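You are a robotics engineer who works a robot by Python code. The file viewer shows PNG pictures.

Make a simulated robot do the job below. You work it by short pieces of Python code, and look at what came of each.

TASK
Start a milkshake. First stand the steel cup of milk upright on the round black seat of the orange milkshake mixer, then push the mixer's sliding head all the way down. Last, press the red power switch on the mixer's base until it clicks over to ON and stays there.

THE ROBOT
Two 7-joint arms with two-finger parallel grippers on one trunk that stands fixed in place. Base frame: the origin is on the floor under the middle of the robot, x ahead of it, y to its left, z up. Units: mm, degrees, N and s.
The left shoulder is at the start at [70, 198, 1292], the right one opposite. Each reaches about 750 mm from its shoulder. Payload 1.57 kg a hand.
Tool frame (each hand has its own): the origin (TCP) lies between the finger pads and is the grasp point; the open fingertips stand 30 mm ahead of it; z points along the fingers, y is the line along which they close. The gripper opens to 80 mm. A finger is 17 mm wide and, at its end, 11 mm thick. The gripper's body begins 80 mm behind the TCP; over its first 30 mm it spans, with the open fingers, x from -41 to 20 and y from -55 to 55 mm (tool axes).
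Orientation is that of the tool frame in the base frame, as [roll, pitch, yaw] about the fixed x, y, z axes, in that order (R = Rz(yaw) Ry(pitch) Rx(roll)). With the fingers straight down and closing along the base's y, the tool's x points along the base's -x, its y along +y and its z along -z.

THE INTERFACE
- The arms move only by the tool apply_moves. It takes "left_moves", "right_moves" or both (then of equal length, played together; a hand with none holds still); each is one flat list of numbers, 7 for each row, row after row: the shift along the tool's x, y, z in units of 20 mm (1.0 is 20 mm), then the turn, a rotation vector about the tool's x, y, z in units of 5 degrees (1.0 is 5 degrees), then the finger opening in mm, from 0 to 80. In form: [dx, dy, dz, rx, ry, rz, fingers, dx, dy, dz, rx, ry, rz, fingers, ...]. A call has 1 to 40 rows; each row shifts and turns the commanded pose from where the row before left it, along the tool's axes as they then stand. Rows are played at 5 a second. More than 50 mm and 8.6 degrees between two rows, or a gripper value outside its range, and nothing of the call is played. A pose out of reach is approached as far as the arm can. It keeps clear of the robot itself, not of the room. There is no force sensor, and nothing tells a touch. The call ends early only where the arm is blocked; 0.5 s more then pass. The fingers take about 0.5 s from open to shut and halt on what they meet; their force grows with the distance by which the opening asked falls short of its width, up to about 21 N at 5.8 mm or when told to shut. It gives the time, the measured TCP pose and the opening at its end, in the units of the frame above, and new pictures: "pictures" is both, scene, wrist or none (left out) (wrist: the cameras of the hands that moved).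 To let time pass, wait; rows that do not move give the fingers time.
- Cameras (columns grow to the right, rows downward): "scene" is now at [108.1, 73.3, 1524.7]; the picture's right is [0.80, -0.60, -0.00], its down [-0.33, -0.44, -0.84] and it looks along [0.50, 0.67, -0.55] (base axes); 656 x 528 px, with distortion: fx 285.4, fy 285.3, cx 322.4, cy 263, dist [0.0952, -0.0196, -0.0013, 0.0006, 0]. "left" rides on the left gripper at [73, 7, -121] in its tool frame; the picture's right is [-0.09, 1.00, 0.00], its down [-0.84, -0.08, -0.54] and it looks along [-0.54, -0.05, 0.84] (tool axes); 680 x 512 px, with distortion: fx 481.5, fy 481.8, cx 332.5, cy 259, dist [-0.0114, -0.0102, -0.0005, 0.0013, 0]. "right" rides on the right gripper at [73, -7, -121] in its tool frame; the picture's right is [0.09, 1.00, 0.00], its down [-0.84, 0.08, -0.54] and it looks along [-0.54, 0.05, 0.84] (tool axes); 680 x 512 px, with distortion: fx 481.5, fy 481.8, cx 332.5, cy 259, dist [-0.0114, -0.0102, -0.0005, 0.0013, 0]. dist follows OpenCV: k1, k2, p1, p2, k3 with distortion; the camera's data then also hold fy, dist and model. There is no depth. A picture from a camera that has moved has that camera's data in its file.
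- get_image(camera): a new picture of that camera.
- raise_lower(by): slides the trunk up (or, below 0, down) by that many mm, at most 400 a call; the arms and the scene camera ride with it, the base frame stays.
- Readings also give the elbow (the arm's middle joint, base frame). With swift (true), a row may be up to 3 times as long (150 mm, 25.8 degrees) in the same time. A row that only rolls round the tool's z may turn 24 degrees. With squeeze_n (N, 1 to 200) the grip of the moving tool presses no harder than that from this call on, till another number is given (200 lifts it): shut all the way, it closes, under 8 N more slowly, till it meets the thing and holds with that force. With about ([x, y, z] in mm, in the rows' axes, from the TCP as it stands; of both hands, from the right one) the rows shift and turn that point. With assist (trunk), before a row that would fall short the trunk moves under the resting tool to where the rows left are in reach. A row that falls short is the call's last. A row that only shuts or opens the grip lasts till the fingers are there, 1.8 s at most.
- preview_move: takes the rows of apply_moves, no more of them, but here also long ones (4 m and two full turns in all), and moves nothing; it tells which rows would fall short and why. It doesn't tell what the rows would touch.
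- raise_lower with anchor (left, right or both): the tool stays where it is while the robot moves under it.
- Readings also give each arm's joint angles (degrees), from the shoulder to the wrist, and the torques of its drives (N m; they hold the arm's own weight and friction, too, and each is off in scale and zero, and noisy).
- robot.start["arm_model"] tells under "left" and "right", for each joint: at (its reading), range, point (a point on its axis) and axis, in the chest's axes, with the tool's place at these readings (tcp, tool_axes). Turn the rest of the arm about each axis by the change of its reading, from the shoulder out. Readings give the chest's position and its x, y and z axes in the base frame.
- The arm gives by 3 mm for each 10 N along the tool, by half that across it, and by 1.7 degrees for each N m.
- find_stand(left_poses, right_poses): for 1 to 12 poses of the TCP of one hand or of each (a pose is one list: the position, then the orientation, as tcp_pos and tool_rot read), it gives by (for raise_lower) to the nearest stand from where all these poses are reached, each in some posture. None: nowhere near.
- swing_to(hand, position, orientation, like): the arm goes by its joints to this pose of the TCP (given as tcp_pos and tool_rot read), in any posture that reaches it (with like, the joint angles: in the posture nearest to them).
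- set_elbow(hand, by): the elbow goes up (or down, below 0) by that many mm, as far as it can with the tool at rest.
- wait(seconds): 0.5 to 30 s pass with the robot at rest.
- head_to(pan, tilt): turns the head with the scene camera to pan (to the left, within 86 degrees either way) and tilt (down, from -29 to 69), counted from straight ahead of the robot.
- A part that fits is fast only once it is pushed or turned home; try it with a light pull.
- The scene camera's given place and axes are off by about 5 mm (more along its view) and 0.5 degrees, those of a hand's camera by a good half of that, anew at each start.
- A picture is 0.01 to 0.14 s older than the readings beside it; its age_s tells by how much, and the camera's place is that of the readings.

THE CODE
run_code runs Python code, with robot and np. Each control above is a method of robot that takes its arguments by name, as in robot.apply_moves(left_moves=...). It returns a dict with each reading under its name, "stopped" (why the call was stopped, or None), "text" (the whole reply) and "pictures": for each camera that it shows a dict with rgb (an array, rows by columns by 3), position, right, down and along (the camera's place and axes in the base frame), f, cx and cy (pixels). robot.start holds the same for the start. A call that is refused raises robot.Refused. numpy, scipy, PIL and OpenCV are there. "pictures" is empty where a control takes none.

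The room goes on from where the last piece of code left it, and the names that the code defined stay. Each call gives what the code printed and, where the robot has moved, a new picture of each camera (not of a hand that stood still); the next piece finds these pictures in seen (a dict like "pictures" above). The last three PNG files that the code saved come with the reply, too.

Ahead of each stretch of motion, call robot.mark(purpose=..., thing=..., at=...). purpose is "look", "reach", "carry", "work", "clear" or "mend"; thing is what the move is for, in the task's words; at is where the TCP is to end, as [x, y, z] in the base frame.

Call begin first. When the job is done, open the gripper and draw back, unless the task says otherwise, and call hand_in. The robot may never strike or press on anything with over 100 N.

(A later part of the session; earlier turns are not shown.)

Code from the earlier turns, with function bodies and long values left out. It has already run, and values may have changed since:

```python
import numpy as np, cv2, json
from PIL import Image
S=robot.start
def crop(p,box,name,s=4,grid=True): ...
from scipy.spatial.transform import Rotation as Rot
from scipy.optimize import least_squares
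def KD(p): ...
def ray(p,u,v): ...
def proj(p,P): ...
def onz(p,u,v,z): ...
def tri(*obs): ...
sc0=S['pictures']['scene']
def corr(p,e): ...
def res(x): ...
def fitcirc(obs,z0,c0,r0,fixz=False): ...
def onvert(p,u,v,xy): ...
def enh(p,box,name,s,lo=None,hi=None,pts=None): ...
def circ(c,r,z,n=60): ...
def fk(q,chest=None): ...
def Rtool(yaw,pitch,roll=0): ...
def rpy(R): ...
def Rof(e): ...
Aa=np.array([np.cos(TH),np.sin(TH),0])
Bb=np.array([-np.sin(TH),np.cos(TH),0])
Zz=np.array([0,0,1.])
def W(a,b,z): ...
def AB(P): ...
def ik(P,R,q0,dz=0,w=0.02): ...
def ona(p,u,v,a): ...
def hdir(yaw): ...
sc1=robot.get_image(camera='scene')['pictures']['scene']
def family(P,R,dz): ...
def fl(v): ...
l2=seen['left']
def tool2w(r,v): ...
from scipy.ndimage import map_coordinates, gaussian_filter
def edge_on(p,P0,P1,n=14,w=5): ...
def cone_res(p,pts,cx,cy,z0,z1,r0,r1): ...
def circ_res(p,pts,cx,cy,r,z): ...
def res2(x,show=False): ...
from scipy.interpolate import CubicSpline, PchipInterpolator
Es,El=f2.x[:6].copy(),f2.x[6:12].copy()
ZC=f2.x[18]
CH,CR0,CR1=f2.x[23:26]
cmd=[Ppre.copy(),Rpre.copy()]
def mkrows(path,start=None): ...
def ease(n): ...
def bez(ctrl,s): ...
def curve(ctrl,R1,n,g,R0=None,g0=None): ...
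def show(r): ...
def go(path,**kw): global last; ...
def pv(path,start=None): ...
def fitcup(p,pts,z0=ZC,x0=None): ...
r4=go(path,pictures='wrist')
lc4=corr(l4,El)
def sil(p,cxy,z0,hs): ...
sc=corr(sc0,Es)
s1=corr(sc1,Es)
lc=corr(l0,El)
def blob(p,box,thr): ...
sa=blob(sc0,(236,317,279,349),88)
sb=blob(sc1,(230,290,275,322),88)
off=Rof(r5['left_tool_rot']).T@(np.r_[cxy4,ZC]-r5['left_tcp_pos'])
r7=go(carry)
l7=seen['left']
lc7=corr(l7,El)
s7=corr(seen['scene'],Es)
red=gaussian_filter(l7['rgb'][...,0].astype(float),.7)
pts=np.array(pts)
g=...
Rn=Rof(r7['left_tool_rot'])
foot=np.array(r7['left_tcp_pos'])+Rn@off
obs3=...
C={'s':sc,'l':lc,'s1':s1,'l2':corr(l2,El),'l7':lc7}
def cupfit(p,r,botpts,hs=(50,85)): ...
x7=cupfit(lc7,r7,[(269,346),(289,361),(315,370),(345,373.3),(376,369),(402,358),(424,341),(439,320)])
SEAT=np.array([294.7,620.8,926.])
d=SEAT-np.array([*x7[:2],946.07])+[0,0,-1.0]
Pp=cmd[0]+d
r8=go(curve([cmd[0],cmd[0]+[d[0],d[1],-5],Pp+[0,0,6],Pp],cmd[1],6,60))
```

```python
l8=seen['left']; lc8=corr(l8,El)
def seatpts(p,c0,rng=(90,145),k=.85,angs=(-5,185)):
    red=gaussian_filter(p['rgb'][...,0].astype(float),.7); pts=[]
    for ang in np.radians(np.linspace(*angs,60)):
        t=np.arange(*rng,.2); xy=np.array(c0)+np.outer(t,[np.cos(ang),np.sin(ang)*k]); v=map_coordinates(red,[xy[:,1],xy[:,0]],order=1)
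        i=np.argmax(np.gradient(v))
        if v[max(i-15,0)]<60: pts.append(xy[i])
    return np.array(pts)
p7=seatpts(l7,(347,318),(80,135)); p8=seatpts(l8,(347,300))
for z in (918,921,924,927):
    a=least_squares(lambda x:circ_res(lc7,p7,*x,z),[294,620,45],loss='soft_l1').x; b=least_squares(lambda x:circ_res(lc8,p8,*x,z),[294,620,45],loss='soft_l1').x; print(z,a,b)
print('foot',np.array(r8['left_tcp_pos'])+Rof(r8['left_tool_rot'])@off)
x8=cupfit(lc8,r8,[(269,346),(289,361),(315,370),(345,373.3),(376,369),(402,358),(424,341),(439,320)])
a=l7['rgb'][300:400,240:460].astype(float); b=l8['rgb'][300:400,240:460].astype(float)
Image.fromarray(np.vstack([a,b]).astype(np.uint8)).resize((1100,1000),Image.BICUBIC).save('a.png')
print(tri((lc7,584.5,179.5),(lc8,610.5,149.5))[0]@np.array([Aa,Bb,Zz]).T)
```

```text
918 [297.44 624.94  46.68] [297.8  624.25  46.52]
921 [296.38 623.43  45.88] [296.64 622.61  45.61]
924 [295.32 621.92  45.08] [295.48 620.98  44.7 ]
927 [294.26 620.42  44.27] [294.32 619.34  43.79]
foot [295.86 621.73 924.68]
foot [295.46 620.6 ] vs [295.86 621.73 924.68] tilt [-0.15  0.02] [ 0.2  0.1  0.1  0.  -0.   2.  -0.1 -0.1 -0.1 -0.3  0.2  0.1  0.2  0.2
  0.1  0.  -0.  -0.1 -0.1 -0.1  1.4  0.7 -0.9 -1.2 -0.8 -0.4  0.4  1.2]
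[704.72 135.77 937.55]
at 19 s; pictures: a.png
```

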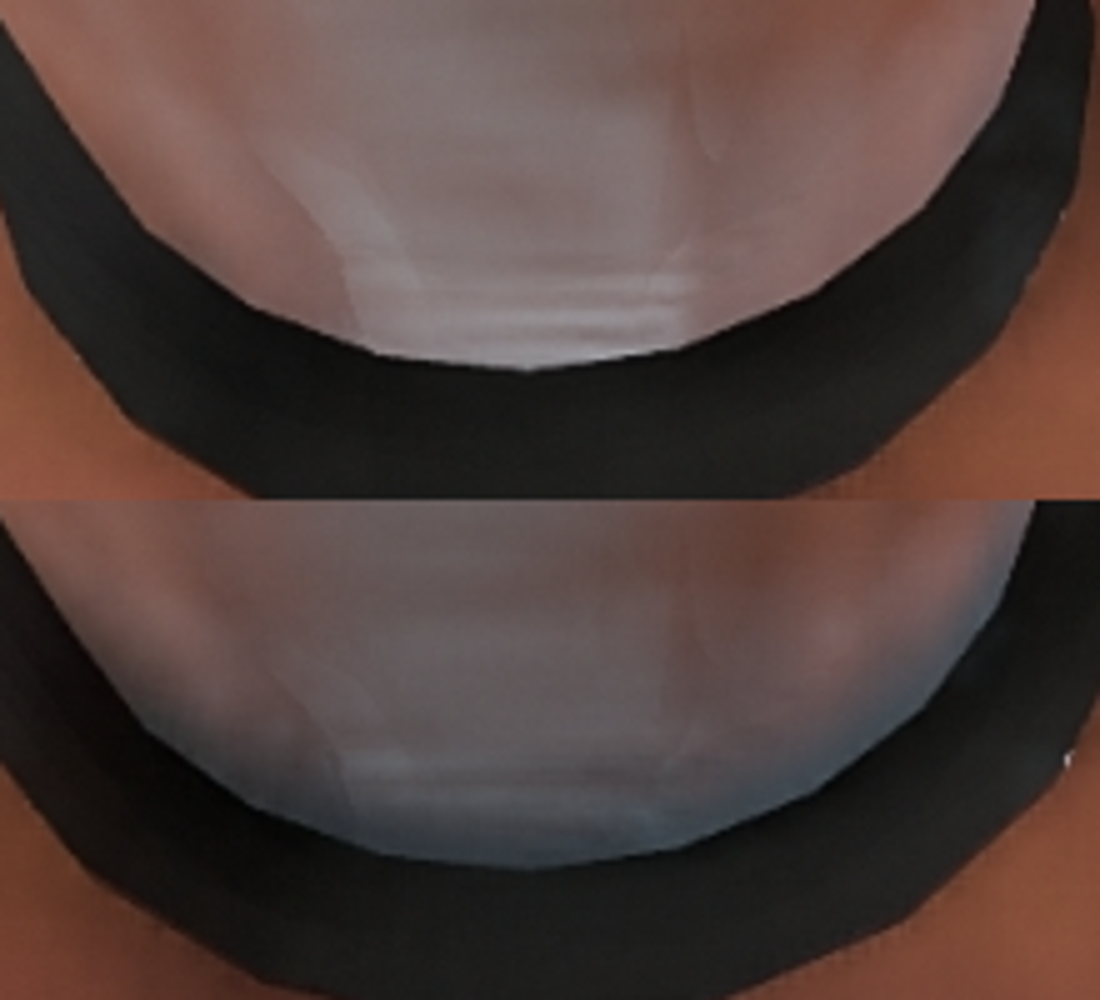

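```python
Pp=cmd[0]+[0.3,0.6,-3.5]
robot.mark(purpose="carry",thing="steel cup of milk",at=fl(Pp))
r9=go(curve([cmd[0],Pp],cmd[1],2,60),pictures='wrist')
l9=r9['pictures']['left']; lc9=corr(l9,El); p9=seatpts(l9,(347,300))
for z in (918,921,924): print(z,least_squares(lambda x:circ_res(lc9,p9,*x,z),[294,620,45],loss='soft_l1').x)
print('foot',np.array(r9['left_tcp_pos'])+Rof(r9['left_tool_rot'])@off)
```

```text
t 19.4 stopped None tcp [290.0, 615.2, 955.7] AB [638.04 235.53 955.7 ] err [-0.44  0.6   3.74] roterr [0.01 0.2  0.07] grip 77.0
  q [6.4, 120.0, -84.0, 112.6, -33.1, -57.3, -5.8] tau [0.24, 8.26, 0.83, -0.8, 0.23, 0.26, -0.02] elbow [ 345.63  261.26 1292.9 ] chest [1.0, 0.2, 1194.3]
918 [296.66 624.33  46.78]
921 [295.5  622.67  45.86]
924 [294.34 621.01  44.94]
foot [295.81 622.07 924.54]
at 19 s; pictures: scene
```

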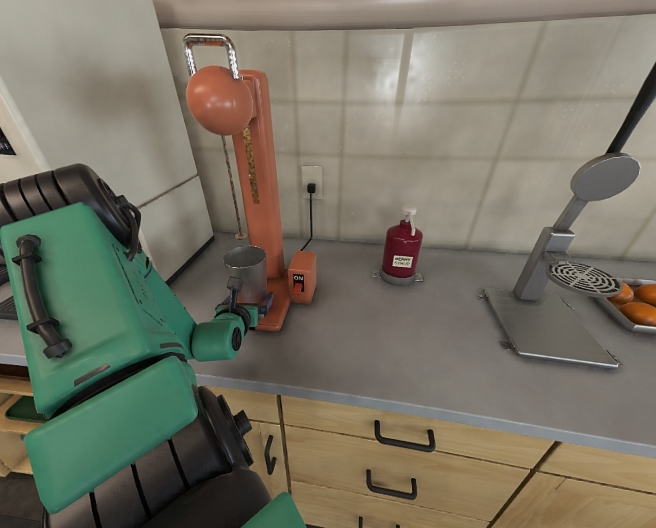

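```python
sc9=seen['scene']
a=np.vstack([sc0['rgb'][0:100,120:420],sc1['rgb'][0:100,120:420],sc9['rgb'][0:100,120:420]])
Image.fromarray(a).resize((1200,1200),Image.BICUBIC).save('a.png')
s9=corr(sc9,Es)
ball0=[(201.5,162),(205,148),(214,138.5),(229,134.3),(255,152),(259.5,165),(255,179),(245,188),(231,191.5),(217,187.5),(206,177)]
ball1=[(185.5,96),(189,81),(199,71),(213,67),(226,69.5),(247,89),(252.3,105),(249,121),(238,133),(223,136.5),(207,131.5),(195,121),(188,109)]
def sph(x):
    return [np.linalg.norm(np.cross(x[:3]-o,d))-x[3] for p,pts in((sc,ball0),(s1,ball1)) for o,d in (ray(p,*q) for q in pts)]
g=least_squares(sph,[295,621,1380,55]); print('ball',AB(g.x[:3]),g.x[3],g.fun.round(1))
print('seat',AB(SEAT))
for a_ in (630,645,660):
    print(a_,'top',ona(sc,220,112.2,a_),ona(s1,206,36,a_),'under',ona(sc,220,120.7,a_),ona(s1,206,47.3,a_),'legs',ona(s1,189.5,60,a_),ona(s1,232,62,a_))
for a_ in (700,750,800,900,1070): print(a_,ona(sc,300,78.5,a_),ona(s1,300,30.5,a_),ona(s1,300,0,a_))
```

```text
ball [ 657.23  232.47 1375.54] 50.50969250326129 [ 0.6 -1.  -1.3  0.3  0.5  1.8 -1.3 -2.5 -0.5  1.4  2.   0.9 -0.3 -1.8
 -1.5 -0.4  1.6  2.4 -0.  -1.6 -1.4 -0.2  0.8  1.4]
seat [645.32 236.23 926.  ]
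630 top [ 630.    221.76 1463.98] [ 630.    220.89 1459.24] under [ 630.    224.61 1451.78] [ 630.    224.24 1446.98] legs [ 630.    254.11 1431.92] [ 630.    188.27 1431.18]
645 top [ 645.    229.06 1462.21] [ 645.    228.15 1460.21] under [ 645.    231.99 1449.65] [ 645.    231.6  1447.59] legs [ 645.    262.35 1432.09] [ 645.    194.57 1431.32]
660 top [ 660.    236.36 1460.44] [ 660.    235.41 1461.19] under [ 660.    239.38 1447.51] [ 660.    238.96 1448.2 ] legs [ 660.    270.59 1432.25] [ 660.    200.86 1431.47]
700 [ 700.    101.51 1509.03] [ 700.     98.74 1471.15] [ 700.     97.05 1504.13]
750 [ 750.    112.46 1507.75] [ 750.    109.42 1475.03] [ 750.    107.59 1510.87]
800 [ 800.    123.41 1506.47] [ 800.    120.11 1478.91] [ 800.    118.13 1517.6 ]
900 [ 900.    145.31 1503.9 ] [ 900.    141.48 1486.67] [ 900.    139.21 1531.07]
1070 [1070.    182.54 1499.53] [1070.    177.82 1499.86] [1070.    175.04 1553.98]
at 19 s; pictures: a.png
```

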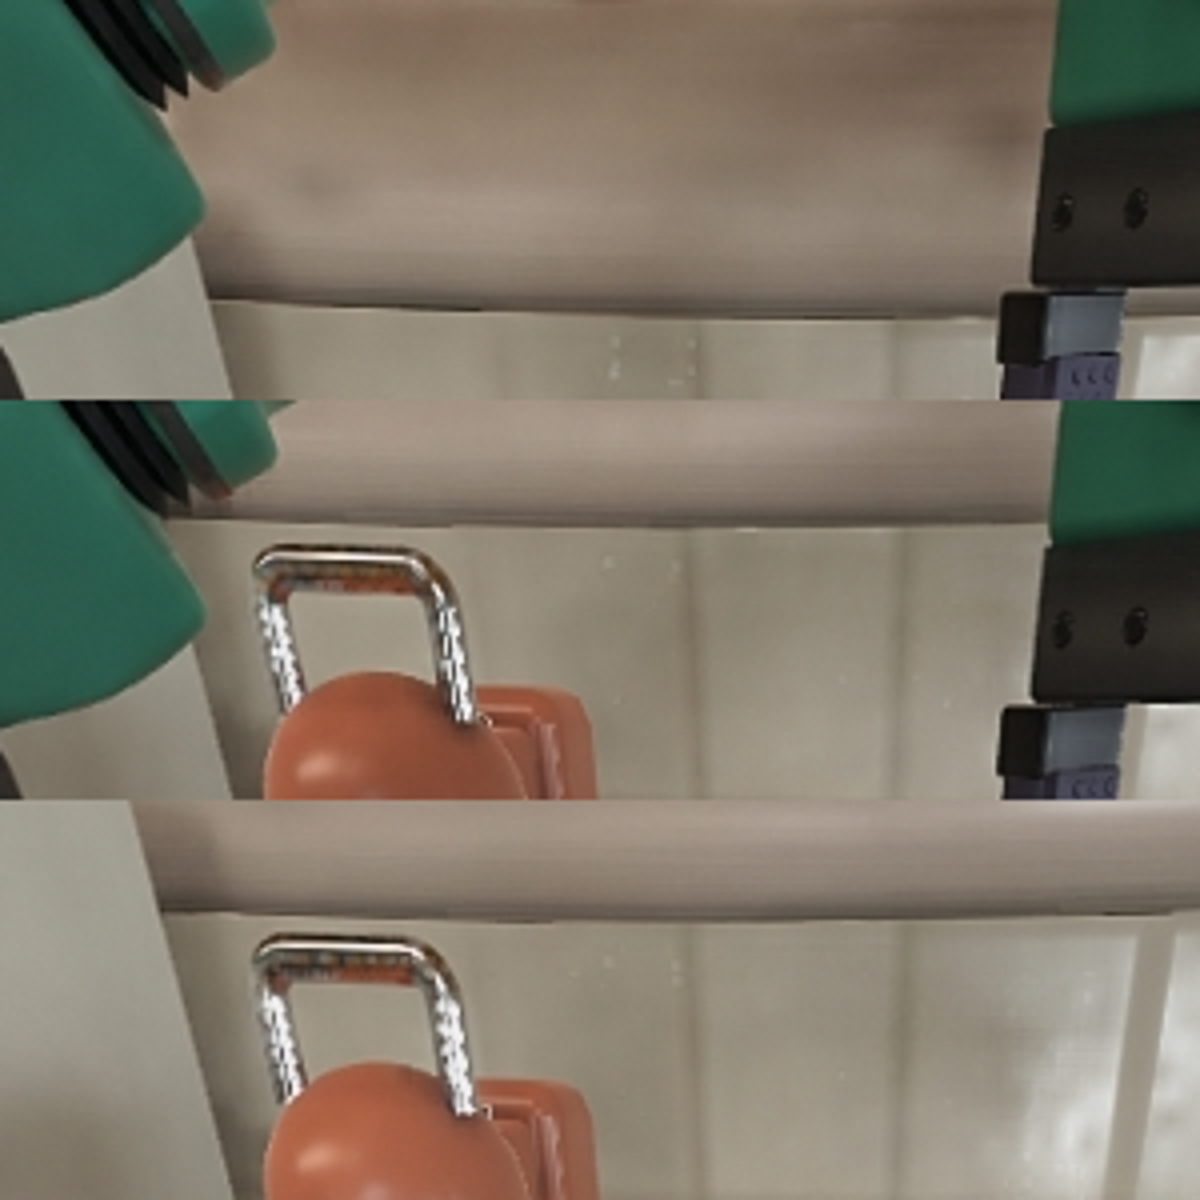

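```python
def ell(x):
    out=[]
    for p,pts in((sc,ball0),(s1,ball1)):
        for q in pts:
            o,d=ray(p,*q); o=(AB(o)-x[:3])/x[3:]; d=AB(d)/x[3:]; d/=np.linalg.norm(d); out.append((np.linalg.norm(np.cross(o,d))-1)*50)
    return np.r_[out,(x[1]-235)/2]
g=least_squares(ell,[657,235,1375,55,50,50]); print(g.x,g.fun.round(1))
def spline(way,n,grip):
    "way: list of (a,b,z,yaw,pitch); eased, by arc length"
    way=np.array(way,float); dd=np.r_[0,np.cumsum(np.linalg.norm(np.diff(way*[1,1,1,3,3],axis=0),axis=1))]; dd/=dd[-1]
    cs=PchipInterpolator(dd,way); gs=PchipInterpolator(dd,grip); out=[]
    for s in ease(n):
        w=cs(s); out.append((W(*w[:3]),Rtool(w[3],w[4]),float(np.clip(gs(s),0,80))))
    return out
def simq(path,q0,dz):
    q=np.array(q0,float)
    for P,R,g_ in path:
        q,e,pts=ik(P,R,q,dz,w=.05); print(AB(P).round(),q.round(),round(e,1),'elbow',AB(pts[3]).round(),'wrist',AB(pts[5]).round(),round(g_))
a0=AB(cmd[0]); d52=AB(hdir(52))
Pb=a0-62*d52+[0,0,5]
way=[[*a0,52,20],[*(a0-35*d52+[0,0,3]),52,20],[*(Pb+[0,0,3]),52,20],[553,228,1010,48,18],[545,240,1130,40,12],[541,246,1300,38,5],[543,246,1420,38,2],[575,243,1478,40,0],[645,236,1484,42,0]]
up=spline(way,28,[80,80,80,80,40,0,0,0,0])
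simq(up,r9['left_joint angles'],-100); pv(up)
```

```text
[ 662.72  233.8  1375.23   63.97   49.2    49.23] [-0.2 -0.3 -0.   0.4 -1.9  0.7 -0.1 -0.4  0.3  0.3  0.2  0.   0.  -0.4
  0.1  0.4  0.3  1.  -0.2 -0.3  0.  -0.1 -0.3  0.  -0.6]
[636. 235. 952.] [  6. 120. -84. 113. -33. -57.  -6.] 0.0 elbow [ 345.  262. 1292.] wrist [ 440.  209. 1024.] 80
[630. 234. 952.] [  6. 121. -85. 114. -33. -58.  -6.] 0.0 elbow [ 344.  262. 1294.] wrist [ 434.  208. 1024.] 80
[619. 232. 953.] [  6. 121. -86. 117. -34. -60.  -6.] 0.0 elbow [ 342.  261. 1297.] wrist [ 424.  207. 1025.] 80
[605. 230. 955.] [  6. 123. -87. 120. -35. -63.  -5.] 0.0 elbow [ 340.  260. 1302.] wrist [ 409.  205. 1027.] 80
[586. 228. 957.] [  6. 124. -89. 124. -36. -66.  -5.] 0.0 elbow [ 337.  258. 1308.] wrist [ 390.  202. 1029.] 80
[570. 227. 965.] [  5. 127. -91. 127. -38. -68.  -4.] 0.0 elbow [ 332.  256. 1317.] wrist [ 374.  202. 1037.] 80
[558. 227. 988.] [  6. 133. -94. 131. -43. -68.  -1.] 0.0 elbow [ 320.  247. 1340.] wrist [ 360.  209. 1057.] 80
[ 552.  228. 1017.] [  6. 140. -95. 133. -48. -66.   4.] 0.0 elbow [ 302.  236. 1364.] wrist [ 352.  218. 1081.] 80
[ 549.  231. 1046.] [ 10. 145. -99. 133. -54. -64.   6.] 5.2 elbow [ 279.  237. 1376.] wrist [ 347.  229. 1097.] 73
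[ 547.  235. 1078.] [  1. 145. -98. 131. -57. -76.  14.] 22.1 elbow [ 300.  216. 1380.] wrist [ 342.  246. 1097.] 60
[ 546.  239. 1112.] [-12. 145. -98. 128. -57. -90.  25.] 37.9 elbow [ 331.  186. 1377.] wrist [ 338.  272. 1102.] 46
[ 544.  241. 1147.] [ -31.  145.  -99.  124.  -51. -108.   41.] 53.2 elbow [ 374.  144. 1354.] wrist [ 334.  306. 1120.] 35
[ 543.  243. 1184.] [ -33.  145. -103.  119.  -52. -113.   48.] 67.2 elbow [ 374.  142. 1354.] wrist [ 339.  332. 1140.] 23
[ 542.  244. 1222.] [ -28.  145. -106.  112.  -54. -113.   52.] 83.1 elbow [ 364.  152. 1362.] wrist [ 352.  358. 1161.] 12
[ 541.  246. 1259.] [ -28.  145. -110.  102.  -54. -113.   62.] 99.3 elbow [ 362.  154. 1363.] wrist [ 371.  390. 1199.] 4
[ 541.  246. 1296.] [ -64.  145. -129.   99.  -28. -113.  107.] 106.8 elbow [ 420.   91. 1291.] wrist [ 389.  375. 1339.] 0
[ 541.  246. 1333.] [ -64.  145. -138.   96.  -25. -113.  117.] 100.9 elbow [ 419.   89. 1295.] wrist [ 386.  362. 1388.] 0
[ 542.  246. 1368.] [ -64.  145. -145.   95.  -21. -113.  125.] 89.8 elbow [ 417.   87. 1297.] wrist [ 380.  347. 1421.] 0
[ 542.  246. 1401.] [ -64.  145. -145.   97.  -14. -113.  127.] 80.1 elbow [ 417.   87. 1297.] wrist [ 379.  349. 1419.] 0
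[ 545.  246. 1431.] [ -64.  145. -145.   98.   -8. -113.  128.] 74.0 elbow [ 417.   87. 1297.] wrist [ 380.  350. 1418.] 0
[ 557.  245. 1461.] [ -64.  145. -145.   98.   -3. -113.  130.] 69.5 elbow [ 417.   87. 1297.] wrist [ 386.  350. 1420.] 0
[ 573.  243. 1477.] [ -64.  145. -145.   96.   -1. -113.  131.] 69.4 elbow [ 417.   87. 1297.] wrist [ 394.  350. 1424.] 0
[ 589.  242. 1481.] [ -64.  145. -145.   93.   -1. -111.  131.] 69.3 elbow [ 417.   87. 1297.] wrist [ 407.  348. 1429.] 0
[ 607.  240. 1483.] [ -64.  145. -145.   90.   -2. -107.  131.] 68.5 elbow [ 417.   87. 1297.] wrist [ 424.  345. 1434.] 0
[ 622.  238. 1484.] [ -64.  145. -145.   86.   -3. -104.  131.] 67.3 elbow [ 417.   87. 1297.] wrist [ 439.  342. 1439.] 0
[ 635.  237. 1484.] [ -64.  145. -145.   84.   -3. -101.  131.] 66.1 elbow [ 417.   87. 1297.] wrist [ 451.  338. 1442.] 0
[ 642.  236. 1484.] [ -64.  145. -145.   82.   -4. -100.  131.] 65.2 elbow [ 417.   87. 1297.] wrist [ 458.  336. 1444.] 0
[ 645.  236. 1484.] [ -64.  145. -145.   81.   -4.  -99.  131.] 64.9 elbow [ 417.   87. 1297.] wrist [ 461.  335. 1445.] 0
left hand would fall short: row 10, 11, 12, 13, 14, 15, 16, 17, 18, 19, 20, 21, 22 (row 10: joint 2 at its end (1 is at the shoulder); short by 32.0 mm and 3.0 degrees; another posture of the arm reaches the last pose; with assist the robot looks for a place from which the rows are in reach)
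at 19 s; pictures: scene
```

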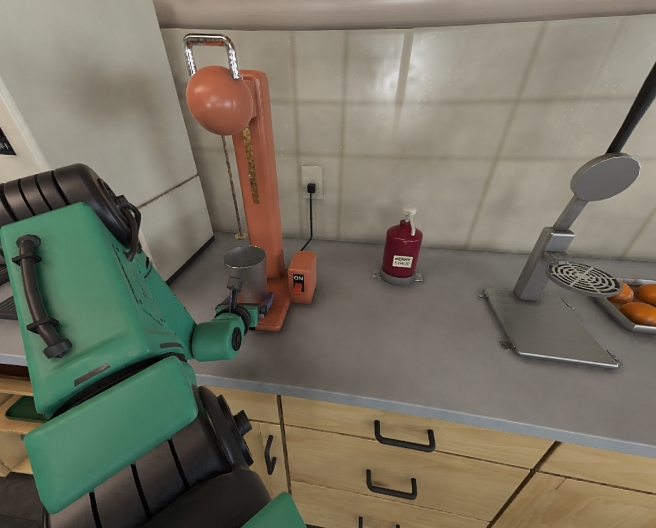

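```python
def hand_pts(P,R,g_):
    pts=[]
    for s in(-1,1):
        for z in np.linspace(-80,30,12):
            for x in(-9,9):
                for y in (g_/2,g_/2+(11 if z>5 else 16)): pts.append([x,s*y,z])
    for x in(-41,-10,20):
        for y in np.linspace(-55,55,7):
            for z in(-80,-110,-150): pts.append([x,y,z])
    for x in (55,95):
        for y in (-12,26): pts.append([x,y,-100])
    return AB(P+np.array(pts)@R.T)
def clear(P,R,g_,drop=0):
    X=hand_pts(P,R,g_); rr=np.hypot(X[:,0]-645,X[:,1]-236); o={}
    rc=CR0+(CR1-CR0)*np.clip(X[:,2]-924.5,0,CH)/CH
    o['cup']=np.min(np.hypot(np.maximum(rr-rc,0),np.maximum(X[:,2]-1075,0)))
    o['spin']=np.min(np.hypot(np.maximum(rr-12,0),np.maximum(np.abs(X[:,2]-1230+drop)-110,0)))
    o['head']=np.min((np.linalg.norm((X-[660,235,1375-drop])/[66,50,50],axis=1)-1)*52)
    bx=lambda lo,hi:np.min(np.linalg.norm(np.maximum(np.maximum(np.array(lo)-X,X-np.array(hi)),0),axis=1))
    o['handle']=bx([638,192,1400-drop],[672,278,1461-drop]); o['box']=bx([662,98,899],[800,153,1011]); o['base']=bx([585,153,899],[830,315,925]); o['counter']=np.min(X[:,2])-899
    return o
def minclear(path,drop=0,skip=0):
    cs=[clear(*w,drop) for w in path[skip:]]; return {k:round(min(c[k] for c in cs)) for k in cs[0]}
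head=[[*a0,52,20],[*(a0-35*d52+[0,0,3]),52,20],[*(Pb+[0,0,3]),52,20]]
cands={
'A':head+[[560,205,1010,56,18],[578,170,1110,60,12],[585,150,1230,62,6],[580,150,1370,62,2],[590,175,1465,60,0],[652,234,1484,58,0]],
'B':head+[[560,210,1010,58,16],[572,190,1110,66,8],[575,180,1230,70,0],[565,178,1370,70,0],[585,195,1468,66,0],[652,234,1484,60,0]],
'C':head+[[560,195,1010,54,18],[590,140,1110,56,12],[610,120,1230,58,6],[610,125,1370,58,2],[620,165,1465,58,0],[652,234,1484,58,0]],
'D':head+[[560,210,1010,56,10],[572,190,1110,62,-5],[575,180,1230,64,-15],[565,178,1370,64,-10],[585,195,1468,62,-3],[652,234,1484,58,0]],
}
paths={}
for k,way in cands.items():
    paths[k]=spline(way,30,[80,80,80,80,40,0,0,0,0]); print(k,minclear(paths[k],skip=5)); pv(paths[k])
```

```text
A {'cup': 10, 'spin': 42, 'head': 28, 'handle': 8, 'box': 56, 'base': 17, 'counter': 43}
left hand would fall short: row 10, 11, 12, 13, 14, 15, 16, 17, 18, 19, 20, 23 (row 10: joint 4 at its end (1 is at the shoulder); short by 14.0 mm and 1.0 degrees; another posture of the arm reaches the last pose; with assist the robot looks for a place from which the rows are in reach)
B {'cup': 12, 'spin': 42, 'head': 15, 'handle': 8, 'box': 56, 'base': 17, 'counter': 43}
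left hand would fall short: row 11, 12, 13, 14, 15, 16, 17, 18, 19, 20 (row 11: joint 2, 4 at its end (1 is at the shoulder); short by 8.0 mm and 1.0 degrees; another posture of the arm reaches the last pose; with assist the robot looks for a place from which the rows are in reach)
C {'cup': 10, 'spin': 55, 'head': 41, 'handle': 2, 'box': 56, 'base': 17, 'counter': 43}
left hand would fall short: row 11, 12, 13, 14, 15, 16, 17, 18, 19, 20, 21 (row 11: joint 4 at its end (1 is at the shoulder); short by 34.0 mm and 2.0 degrees; another posture of the arm reaches the last pose; with assist the robot looks for a place from which the rows are in reach)
D {'cup': 8, 'spin': 41, 'head': 14, 'handle': 9, 'box': 56, 'base': 17, 'counter': 43}
left hand would fall short: row 17, 18, 19, 20 (row 17: joint 2, 4 at its end (1 is at the shoulder); short by 36.0 mm and 1.0 degrees; another posture of the arm reaches the last pose; with assist the robot looks for a place from which the rows are in reach)
at 19 s; pictures: scene
```

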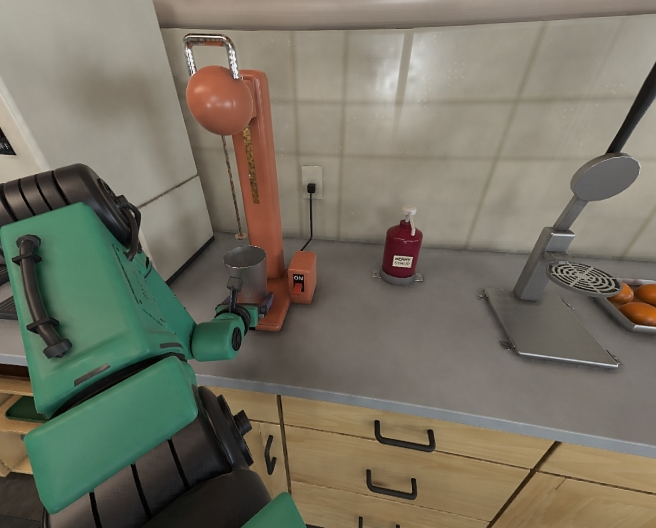

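```python
ch={'chest axes':S['chest axes'],'chest position':np.array(r9['chest position'])}
for j4 in (120,130,135,140,144):
    q=np.array([6,120,-84,j4,-33,-57,-6.]); pts=fk(q,ch)[2]; print(j4,np.linalg.norm(pts[5]-pts[1]).round(),AB(pts[1]))
# least j2 (upper-arm cone) needed for a wrist place, on the present branch
def need(wr):
    def r(q):
        pts=fk(np.r_[q,0,0,0],ch)[2]; return np.r_[pts[5]-wr,0.02*(q[1]-90)]
    best=None
    for s in([20,115,-90,120],[80,115,-80,120],[120,115,-90,120]):
        f=least_squares(r,s,bounds=([-66,90,-147,2],[170,179,147,160]))
        if best is None or f.cost<best.cost: best=f
    return best.x
for z in (1120,1190,1260):
  print('z',z)
  for b in (100,150,200,250,300):
    print('  b',b,[ (a,)+tuple(int(v) for v in need(W(a,b,z))[[1,3]]) for a in (380,400,420,440,460)])
```

```text
120 296.0 [ 188.34   93.79 1190.63]
130 257.0 [ 188.34   93.79 1190.63]
135 237.0 [ 188.34   93.79 1190.63]
140 216.0 [ 188.34   93.79 1190.63]
144 199.0 [ 188.34   93.79 1190.63]
z 1120
  b 100 [(380, 127, 149), (400, 125, 145), (420, 122, 140), (440, 119, 135), (460, 116, 130)]
  b 150 [(380, 139, 147), (400, 135, 143), (420, 132, 138), (440, 128, 134), (460, 125, 129)]
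  b 200 [(380, 146, 143), (400, 143, 139), (420, 139, 135), (440, 135, 130), (460, 131, 125)]
  b 250 [(380, 149, 136), (400, 146, 133), (420, 143, 128), (440, 139, 124), (460, 136, 120)]
  b 300 [(380, 146, 128), (400, 145, 124), (420, 143, 121), (440, 140, 117), (460, 137, 112)]
z 1190
  b 100 [(380, 133, 152), (400, 130, 147), (420, 126, 143), (440, 123, 138), (460, 119, 133)]
  b 150 [(380, 146, 150), (400, 141, 146), (420, 137, 141), (440, 133, 136), (460, 129, 131)]
  b 200 [(380, 156, 146), (400, 150, 141), (420, 145, 137), (440, 141, 132), (460, 136, 128)]
  b 250 [(380, 161, 139), (400, 156, 135), (420, 151, 131), (440, 146, 126), (460, 141, 122)]
  b 300 [(380, 160, 130), (400, 158, 127), (420, 154, 123), (440, 149, 119), (460, 144, 114)]
z 1260
  b 100 [(380, 128, 149), (400, 125, 145), (420, 122, 140), (440, 119, 135), (460, 116, 130)]
  b 150 [(380, 139, 148), (400, 135, 143), (420, 132, 139), (440, 128, 134), (460, 125, 129)]
  b 200 [(380, 146, 143), (400, 143, 139), (420, 139, 135), (440, 135, 130), (460, 132, 125)]
  b 250 [(380, 149, 136), (400, 146, 133), (420, 143, 129), (440, 139, 124), (460, 136, 120)]
  b 300 [(380, 147, 128), (400, 145, 124), (420, 143, 121), (440, 140, 117), (460, 137, 112)]
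at 19 s; pictures: none, as the robot has not moved
```

```python
def smooth(way,grip,n,sig=18):
    from scipy.ndimage import gaussian_filter1d
    way=np.c_[np.array(way,float),grip]; dd=np.r_[0,np.cumsum(np.linalg.norm(np.diff(way[:,:5]*[1,1,1,2,2],axis=0),axis=1))]
    s=np.arange(0,dd[-1],1.); s=np.r_[s,dd[-1]]; Y=np.stack([np.interp(s,dd,way[:,i]) for i in range(6)],1)
    k=int(4*sig); Yp=np.vstack([2*Y[0]-Y[k:0:-1],Y,2*Y[-1]-Y[-2:-k-2:-1]]); Y=gaussian_filter1d(Yp,sig,axis=0)[k:-k]
    out=[]
    for e in ease(n):
        w=np.array([np.interp(e*dd[-1],s,Y[:,i]) for i in range(6)]); out.append((W(*w[:3]),Rtool(w[3],w[4]),float(np.clip(w[5],0,80))))
    return out
back=[[*a0,52,20],[*(a0-84*d52+[0,0,8]),52,20]]
cands={
'E':back+[[565,205,1030,53,10],[605,175,1105,54,0],[640,158,1190,53,0],[635,148,1320,52,0],[632,148,1450,52,0],[640,175,1492,52,0],[655,235,1488,52,0]],
'F':back+[[565,205,1030,53,8],[610,175,1110,52,-3],[645,160,1200,50,-3],[635,148,1320,50,0],[632,148,1450,50,0],[640,175,1492,50,0],[655,235,1488,50,0]],
}
for k,way in cands.items():
    paths[k]=smooth(way,[80,80,55,0,0,0,0,0,0],28); print(k,minclear(paths[k],skip=5)); pv(paths[k])
simq(paths['E'],r9['left_joint angles'],-100)
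```

```text
E {'cup': 0, 'spin': 33, 'head': 23, 'handle': 12, 'box': 63, 'base': 20, 'counter': 46}
every row is in reach
F {'cup': 0, 'spin': 31, 'head': 25, 'handle': 11, 'box': 63, 'base': 20, 'counter': 46}
every row is in reach
[636. 234. 952.] [  6. 120. -84. 113. -33. -57.  -6.] 0.0 elbow [ 345.  262. 1292.] wrist [ 440.  209. 1024.] 80
[629. 234. 953.] [  6. 121. -85. 114. -33. -58.  -6.] 0.0 elbow [ 344.  261. 1294.] wrist [ 433.  208. 1025.] 80
[618. 232. 954.] [  6. 122. -86. 117. -34. -60.  -5.] 0.0 elbow [ 342.  261. 1298.] wrist [ 422.  206. 1026.] 80
[603. 230. 955.] [  6. 123. -88. 120. -35. -63.  -5.] 0.0 elbow [ 340.  260. 1303.] wrist [ 407.  204. 1027.] 80
[584. 228. 958.] [  6. 124. -90. 124. -36. -66.  -5.] 0.0 elbow [ 337.  258. 1308.] wrist [ 388.  202. 1029.] 80
[566. 224. 963.] [  5. 126. -92. 128. -37. -70.  -5.] 0.0 elbow [ 334.  257. 1314.] wrist [ 369.  198. 1033.] 78
[559. 219. 980.] [  6. 128. -92. 132. -37. -73.  -6.] 0.0 elbow [ 329.  255. 1322.] wrist [ 360.  191. 1042.] 73
[ 562.  211. 1007.] [  7. 131. -91. 135. -36. -76.  -7.] 0.0 elbow [ 322.  252. 1333.] wrist [ 360.  182. 1055.] 63
[ 570.  202. 1036.] [  9. 134. -89. 137. -34. -78.  -9.] 0.0 elbow [ 313.  249. 1343.] wrist [ 365.  171. 1070.] 49
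[ 584.  191. 1065.] [ 10. 136. -85. 138. -31. -78. -12.] 0.0 elbow [ 306.  248. 1350.] wrist [ 377.  158. 1085.] 29
[ 600.  179. 1096.] [ 12. 138. -80. 138. -27. -78. -15.] 0.0 elbow [ 299.  247. 1356.] wrist [ 393.  145. 1102.] 9
[ 615.  170. 1130.] [ 14. 143. -76. 138. -23. -73. -17.] 0.0 elbow [ 283.  242. 1370.] wrist [ 408.  137. 1130.] 0
[ 630.  163. 1166.] [ 24. 145. -73. 138. -19. -65. -26.] 0.0 elbow [ 257.  258. 1368.] wrist [ 422.  131. 1166.] 0
[ 639.  157. 1204.] [ 35. 145. -71. 137. -13. -58. -38.] 0.1 elbow [ 233.  280. 1352.] wrist [ 431.  127. 1204.] 0
[ 638.  154. 1243.] [ 46. 145. -68. 138.  -4. -54. -52.] 0.1 elbow [ 213.  299. 1332.] wrist [ 430.  124. 1243.] 0
[ 636.  151. 1283.] [ 51. 145. -62. 138.   7. -52. -64.] 0.0 elbow [ 204.  307. 1321.] wrist [ 428.  122. 1283.] 0
[ 635.  148. 1322.] [ 53. 145. -54. 137.  18. -51. -73.] 0.0 elbow [ 200.  308. 1319.] wrist [ 427.  121. 1322.] 0
[ 634.  148. 1359.] [ 53. 145. -47. 134.  29. -51. -81.] 0.0 elbow [ 200.  306. 1322.] wrist [ 426.  121. 1359.] 0
[ 633.  148. 1394.] [ 52. 145. -39. 130.  38. -50. -87.] 0.0 elbow [ 201.  302. 1329.] wrist [ 425.  121. 1394.] 0
[ 633.  148. 1427.] [ 49. 145. -32. 125.  46. -51. -94.] 0.0 elbow [ 203.  296. 1337.] wrist [ 424.  121. 1427.] 0
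[ 634.  154. 1455.] [ 47. 145. -28. 120.  52. -50. -99.] 0.0 elbow [ 206.  291. 1343.] wrist [ 426.  127. 1455.] 0
[ 638.  167. 1477.] [  46.  145.  -25.  115.   57.  -49. -105.] 0.0 elbow [ 208.  289. 1347.] wrist [ 429.  140. 1477.] 0
[ 642.  183. 1488.] [  46.  145.  -25.  111.   60.  -47. -109.] 0.0 elbow [ 208.  288. 1347.] wrist [ 434.  156. 1488.] 0
[ 646.  201. 1490.] [  47.  145.  -27.  109.   61.  -45. -112.] 0.0 elbow [ 208.  291. 1343.] wrist [ 438.  173. 1490.] 0
[ 650.  215. 1489.] [  48.  144.  -29.  108.   61.  -43. -114.] 0.0 elbow [ 208.  294. 1340.] wrist [ 442.  188. 1489.] 0
[ 653.  226. 1489.] [  49.  144.  -30.  107.   62.  -42. -116.] 0.0 elbow [ 208.  296. 1337.] wrist [ 445.  198. 1489.] 0
[ 654.  232. 1488.] [  49.  144.  -30.  106.   62.  -41. -117.] 0.0 elbow [ 208.  297. 1336.] wrist [ 446.  205. 1488.] 0
[ 655.  235. 1488.] [  49.  144.  -31.  105.   62.  -41. -117.] 0.0 elbow [ 208.  297. 1335.] wrist [ 447.  208. 1488.] 0
at 19 s; pictures: scene
```

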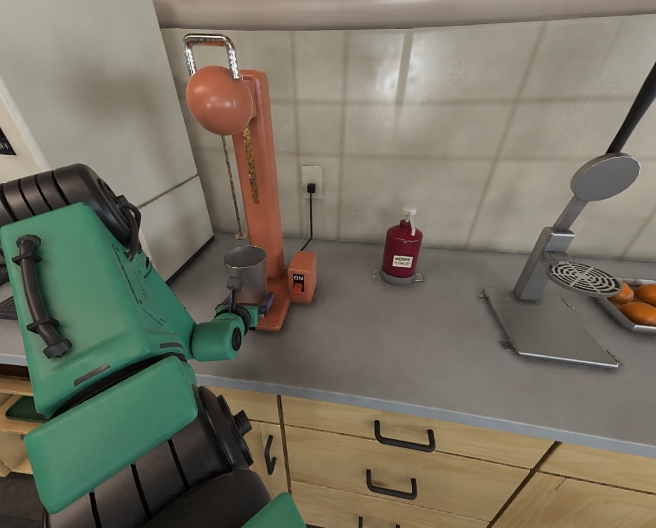

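```python
Pback=cmd[0]-80*hdir(52)+[0,0,12]
robot.mark(purpose="clear",thing="steel cup of milk",at=fl(Pback))
P0=cmd[0]+[0,0,2.5]
path=[(P0,cmd[1],80),(P0,cmd[1],80)]+curve([P0,P0-50*hdir(52),Pback],cmd[1],6,80)
r10=go(path)
```

```text
t 22.0 stopped None tcp [241.6, 551.3, 964.1] AB [558.73 223.88 964.1 ] err [ 0.41 -0.26  0.14] roterr [0.01 0.1  0.07] grip 80.2
  q [5.1, 125.9, -92.6, 128.9, -37.8, -70.7, -4.6] tau [0.76, 8.76, 1.11, -0.71, -0.14, -0.7, 0.05] elbow [ 332.8   256.34 1313.6 ] chest [1.4, 1.3, 1193.7]
at 22 s; pictures: scene, left
```

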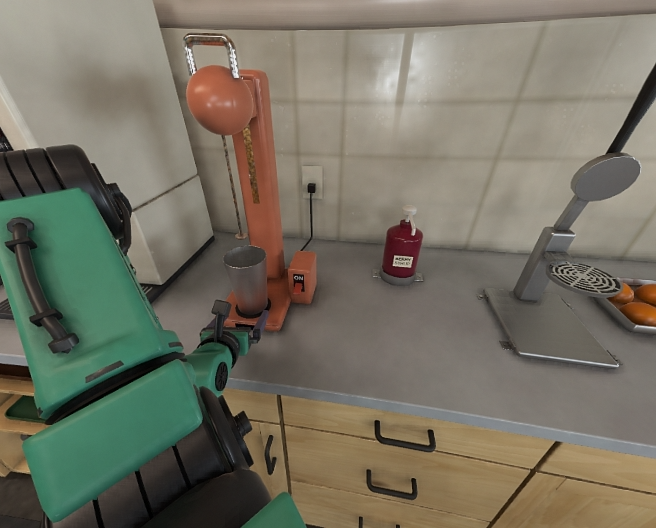

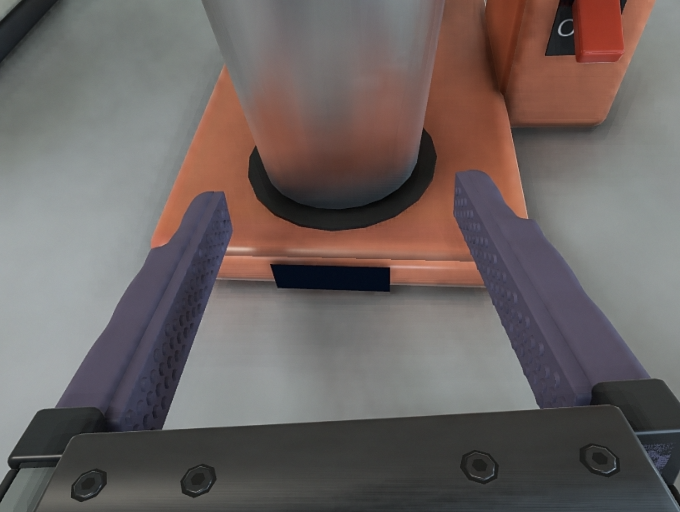

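```python
l10=seen['left']; lc10=corr(l10,El)
p10=seatpts(l10,(342,165),(70,115),.7); print('seat',least_squares(lambda x:circ_res(lc10,p10,*x,924.5),[294,620,45],loss='soft_l1').x)
s_=sil(lc10,SEAT,924.5,[15,80]); pts=np.vstack([edge_on(l10,*s_[0],n=10,w=8),edge_on(l10,*s_[1],n=10,w=8)]); print('cup',fitcup(lc10,pts,924.5,SEAT[:2])[0])
crop(l10,(500,0,680,140),'a.png',6); crop(l8,(590,50,680,200),'b.png',6)
a0=AB(cmd[0])
cands={
'G':[[*a0,52,20],[558,200,1020,53,10],[575,168,1085,53,2],[618,152,1140,53,0],[642,150,1200,53,0],[637,145,1320,52,0],[632,145,1465,52,0],[640,170,1498,52,0],[655,235,1490,52,0]],
'H':[[*a0,52,20],[560,195,1020,52,8],[585,160,1080,51,0],[625,148,1140,50,0],[643,148,1200,50,0],[637,145,1320,50,0],[632,145,1465,50,0],[640,170,1498,50,0],[655,235,1490,50,0]],
}
for k,way in cands.items():
    paths[k]=smooth(way,[80,30,0,0,0,0,0,0,0],25); print(k,minclear(paths[k])); pv(paths[k])
```

```text
seat [295.44 621.5   45.  ]
cup [294.58 620.11]
G {'cup': 12, 'spin': 52, 'head': 26, 'handle': 20, 'box': 70, 'base': 23, 'counter': 49}
every row is in reach
H {'cup': 11, 'spin': 58, 'head': 27, 'handle': 20, 'box': 66, 'base': 23, 'counter': 49}
every row is in reach
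at 22 s; pictures: scene, a.png, b.png
```

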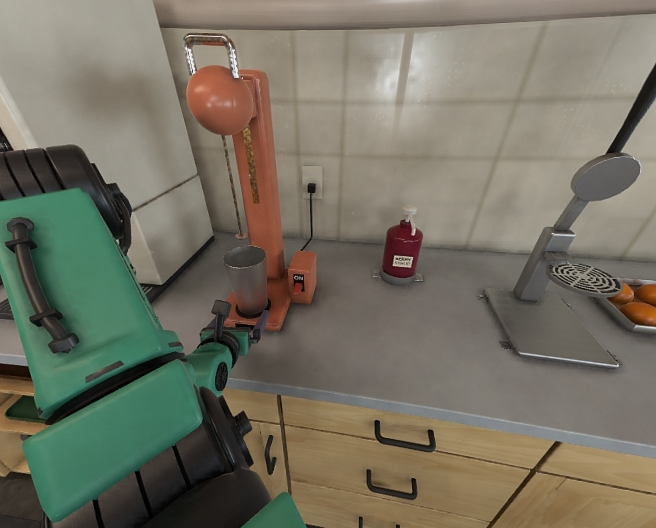

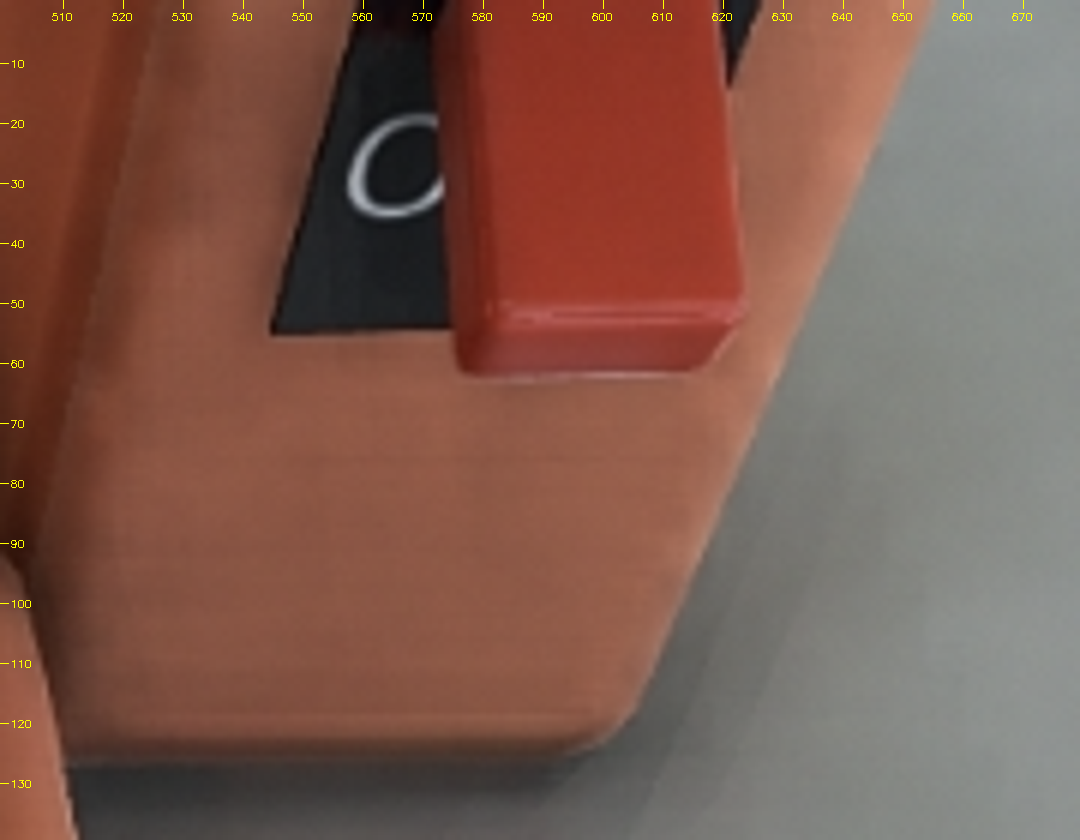

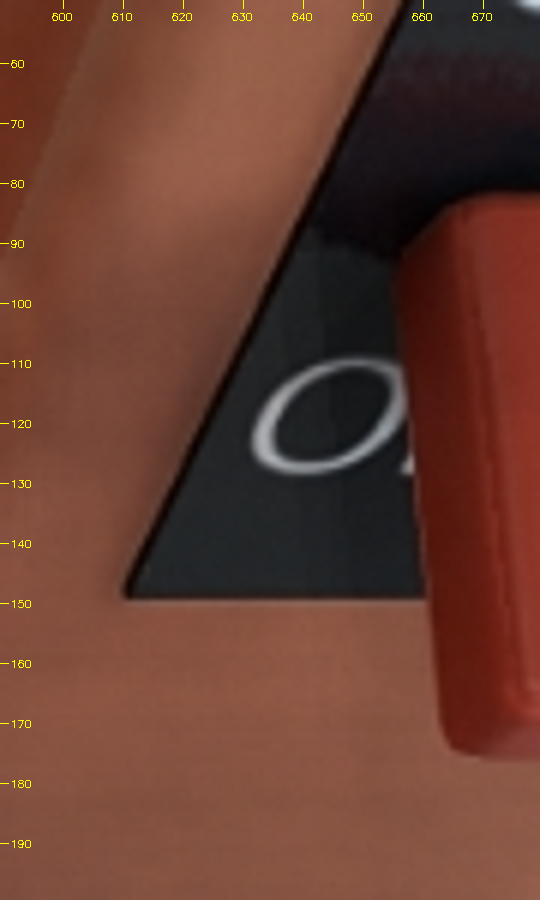

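```python
way=[[*a0,52,20],[550,205,1005,52,13],[566,160,1075,51,3],[615,143,1135,51,0],[643,146,1200,51,0],[637,143,1320,51,0],[632,143,1465,51,0],[640,170,1498,51,0],[655,235,1488,51,0]]
up=smooth(way,[80,35,0,0,0,0,0,0,0],26); mc=minclear(up); print(mc)
t=robot.preview_move(left_moves=mkrows(up))['text']; print(t)
if t.startswith('every row') and min(mc.values())>=15:
    robot.mark(purpose="reach",thing="mixer's sliding head",at=fl(up[-1][0]))
    r11=go(up)
```

```text
{'cup': 20, 'spin': 63, 'head': 29, 'handle': 18, 'box': 71, 'base': 22, 'counter': 48}
every row is in reach
t 28.1 stopped None tcp [302.8, 626.8, 1487.6] AB [ 655.3   234.83 1487.6 ] err [ 0.33  0.09 -0.4 ] roterr [ 0.   -0.09  0.18] grip 0.0
  q [59.3, 130.0, -27.3, 106.1, 56.9, -52.6, -126.6] tau [0.18, 5.21, 5.25, -2.17, -0.8, 0.52, 0.03] elbow [ 242.43  313.61 1291.2 ] chest [2.3, 0.7, 1195.1]
at 28 s; pictures: scene, left
```

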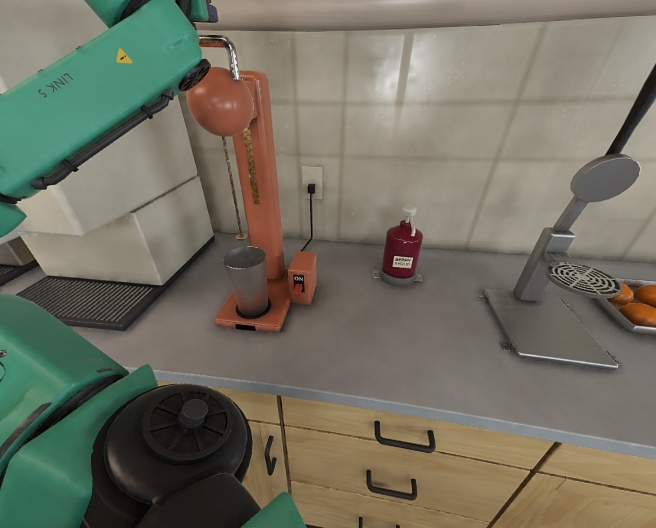

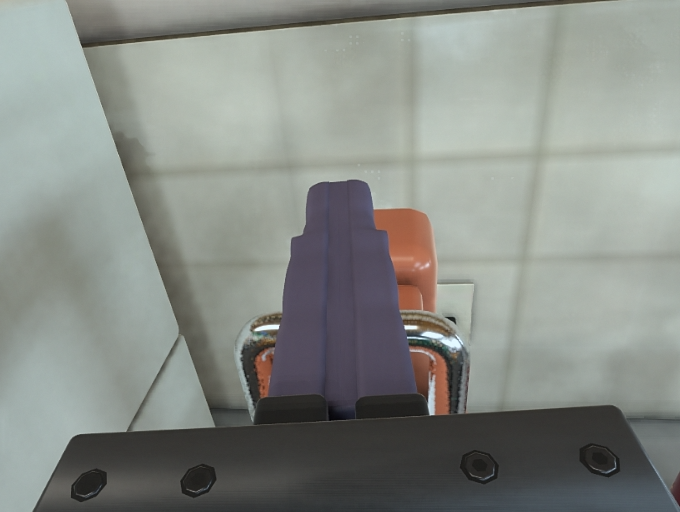

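```python
l11=seen['left']; lc11=corr(l11,El); s11=corr(seen['scene'],Es); sc11=seen['scene']
crop(l11,(220,190,490,430),'a.png',4)
for uv in((275,329),(412,329)): print(AB(onz(lc11,*uv,1454)))
print('outer legs',AB(onz(lc11,234,355,1443)),AB(onz(lc11,470,360,1443)))
print('col top',ona(lc11,410,262,768),ona(lc11,436,262,770))
print('slot end',ona(s11,255.5,204,767),'carriage bottom',ona(s11,256,118,760),'disc',ona(s11,240.3,236.2,646),ona(s11,240,240.3,646))
P0=cmd[0].copy()
pv([(P0-[0,0,d],cmd[1],0) for d in np.arange(10,221,10)])
simq([(P0-[0,0,d],cmd[1],0) for d in np.arange(0,221,40)],r11['left_joint angles'],-100)
for k in range(4):
    r=robot.get_image(camera='left'); print({k:v for k,v in r.items() if k not in('pictures','text')})
    break
```

```text
[ 657.53  260.68 1454.  ]
[ 658.02  212.93 1454.  ]
outer legs [ 655.47  277.56 1443.  ] [ 654.83  193.54 1443.  ]
col top [ 768.    211.87 1407.59] [ 770.    196.93 1405.99]
slot end [ 767.    242.19 1153.95] carriage bottom [ 760.    211.22 1342.14] disc [ 646.    237.11 1128.15] [ 646.    239.54 1117.77]
every row is in reach
[ 655.  235. 1488.] [  58.  130.  -26.  105.   58.  -53. -127.] 0.0 elbow [ 248.  314. 1292.] wrist [ 446.  211. 1488.] 0
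[ 655.  235. 1448.] [  66.  131.  -37.  112.   51.  -50. -121.] 0.0 elbow [ 236.  325. 1273.] wrist [ 446.  211. 1448.] 0
[ 655.  235. 1408.] [  73.  133.  -49.  119.   43.  -48. -115.] 0.0 elbow [ 224.  333. 1255.] wrist [ 446.  211. 1408.] 0
[ 655.  235. 1368.] [  79.  135.  -59.  124.   34.  -45. -110.] 0.0 elbow [ 214.  338. 1237.] wrist [ 446.  211. 1368.] 0
[ 655.  235. 1328.] [  84.  137.  -70.  127.   24.  -44. -104.] 0.0 elbow [ 206.  341. 1218.] wrist [ 446.  211. 1328.] 0
[ 655.  235. 1288.] [ 89. 138. -81. 129.  13. -42. -99.] 0.0 elbow [ 200.  343. 1198.] wrist [ 446.  211. 1288.] 0
{'stopped': None, 'taken': ''}
at 28 s; pictures: scene, a.png
```

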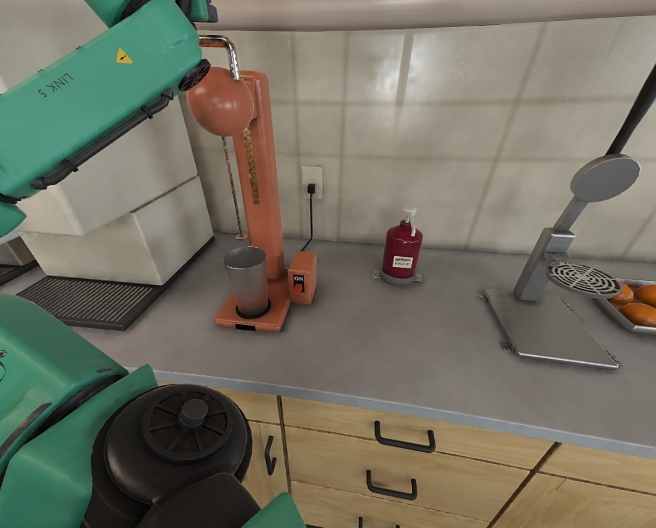

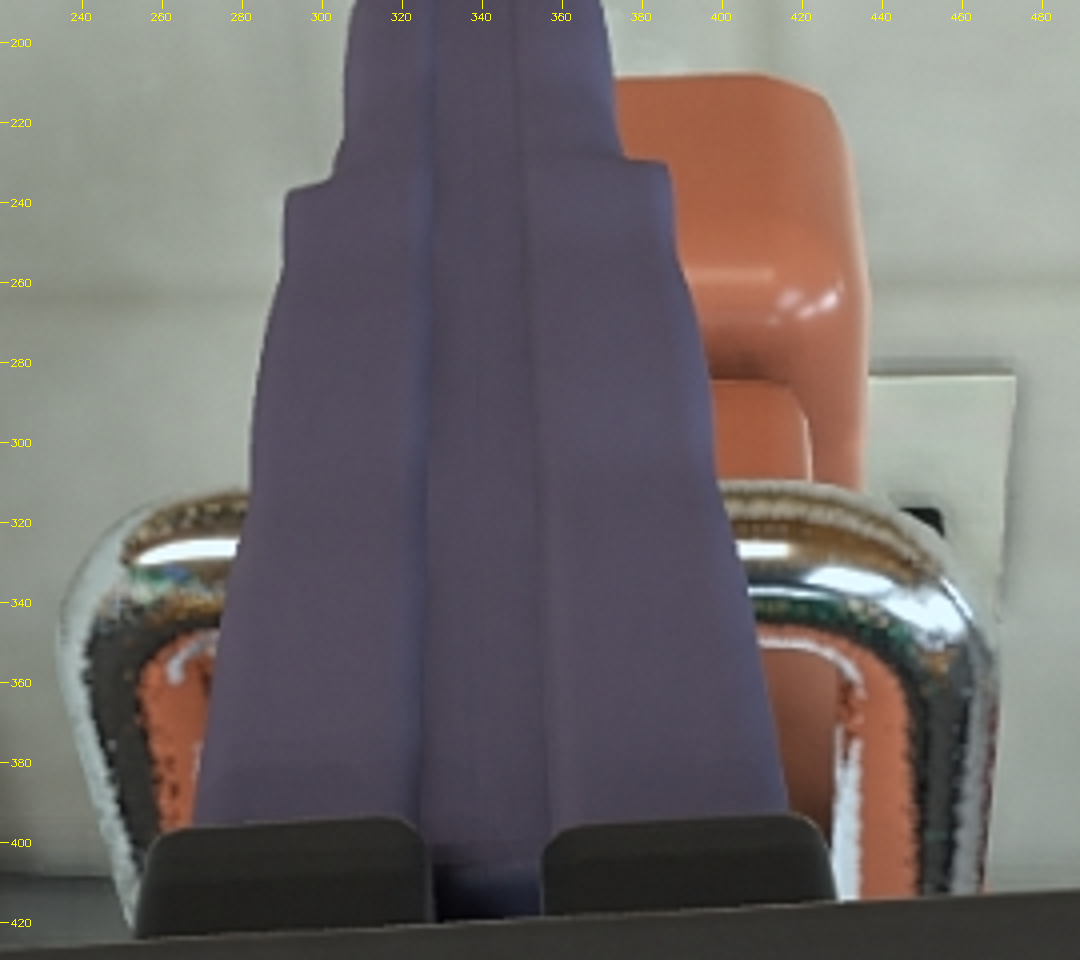

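```python
Pd=W(657,235.5,1469.5-140)
robot.mark(purpose="work",thing="mixer's sliding head",at=fl(W(657,235.5,1469.5-175)))
zs=[1484,1478,1472,1467,1461,1453,1442,1429,1415,1401,1387,1373,1360,1349,1340,1333.5,1329.5]
path=[(W(655+min(i+1,2),235.5,z),cmd[1],0) for i,z in enumerate(zs)]
r12=go(path)
```

```text
t 32.0 stopped None tcp [304.0, 627.7, 1332.1] AB [ 656.79  234.63 1332.1 ] err [ 0.46 -0.77  2.6 ] roterr [ 0.1  -0.05  0.09] grip 0.0
  q [83.2, 136.8, -69.5, 126.4, 23.9, -43.6, -104.3] tau [-1.35, 0.75, 5.21, -1.38, -0.47, 0.25, 0.03] elbow [ 204.79  340.08 1217.8 ] chest [1.0, 0.9, 1194.0]
at 32 s; pictures: scene, left
```

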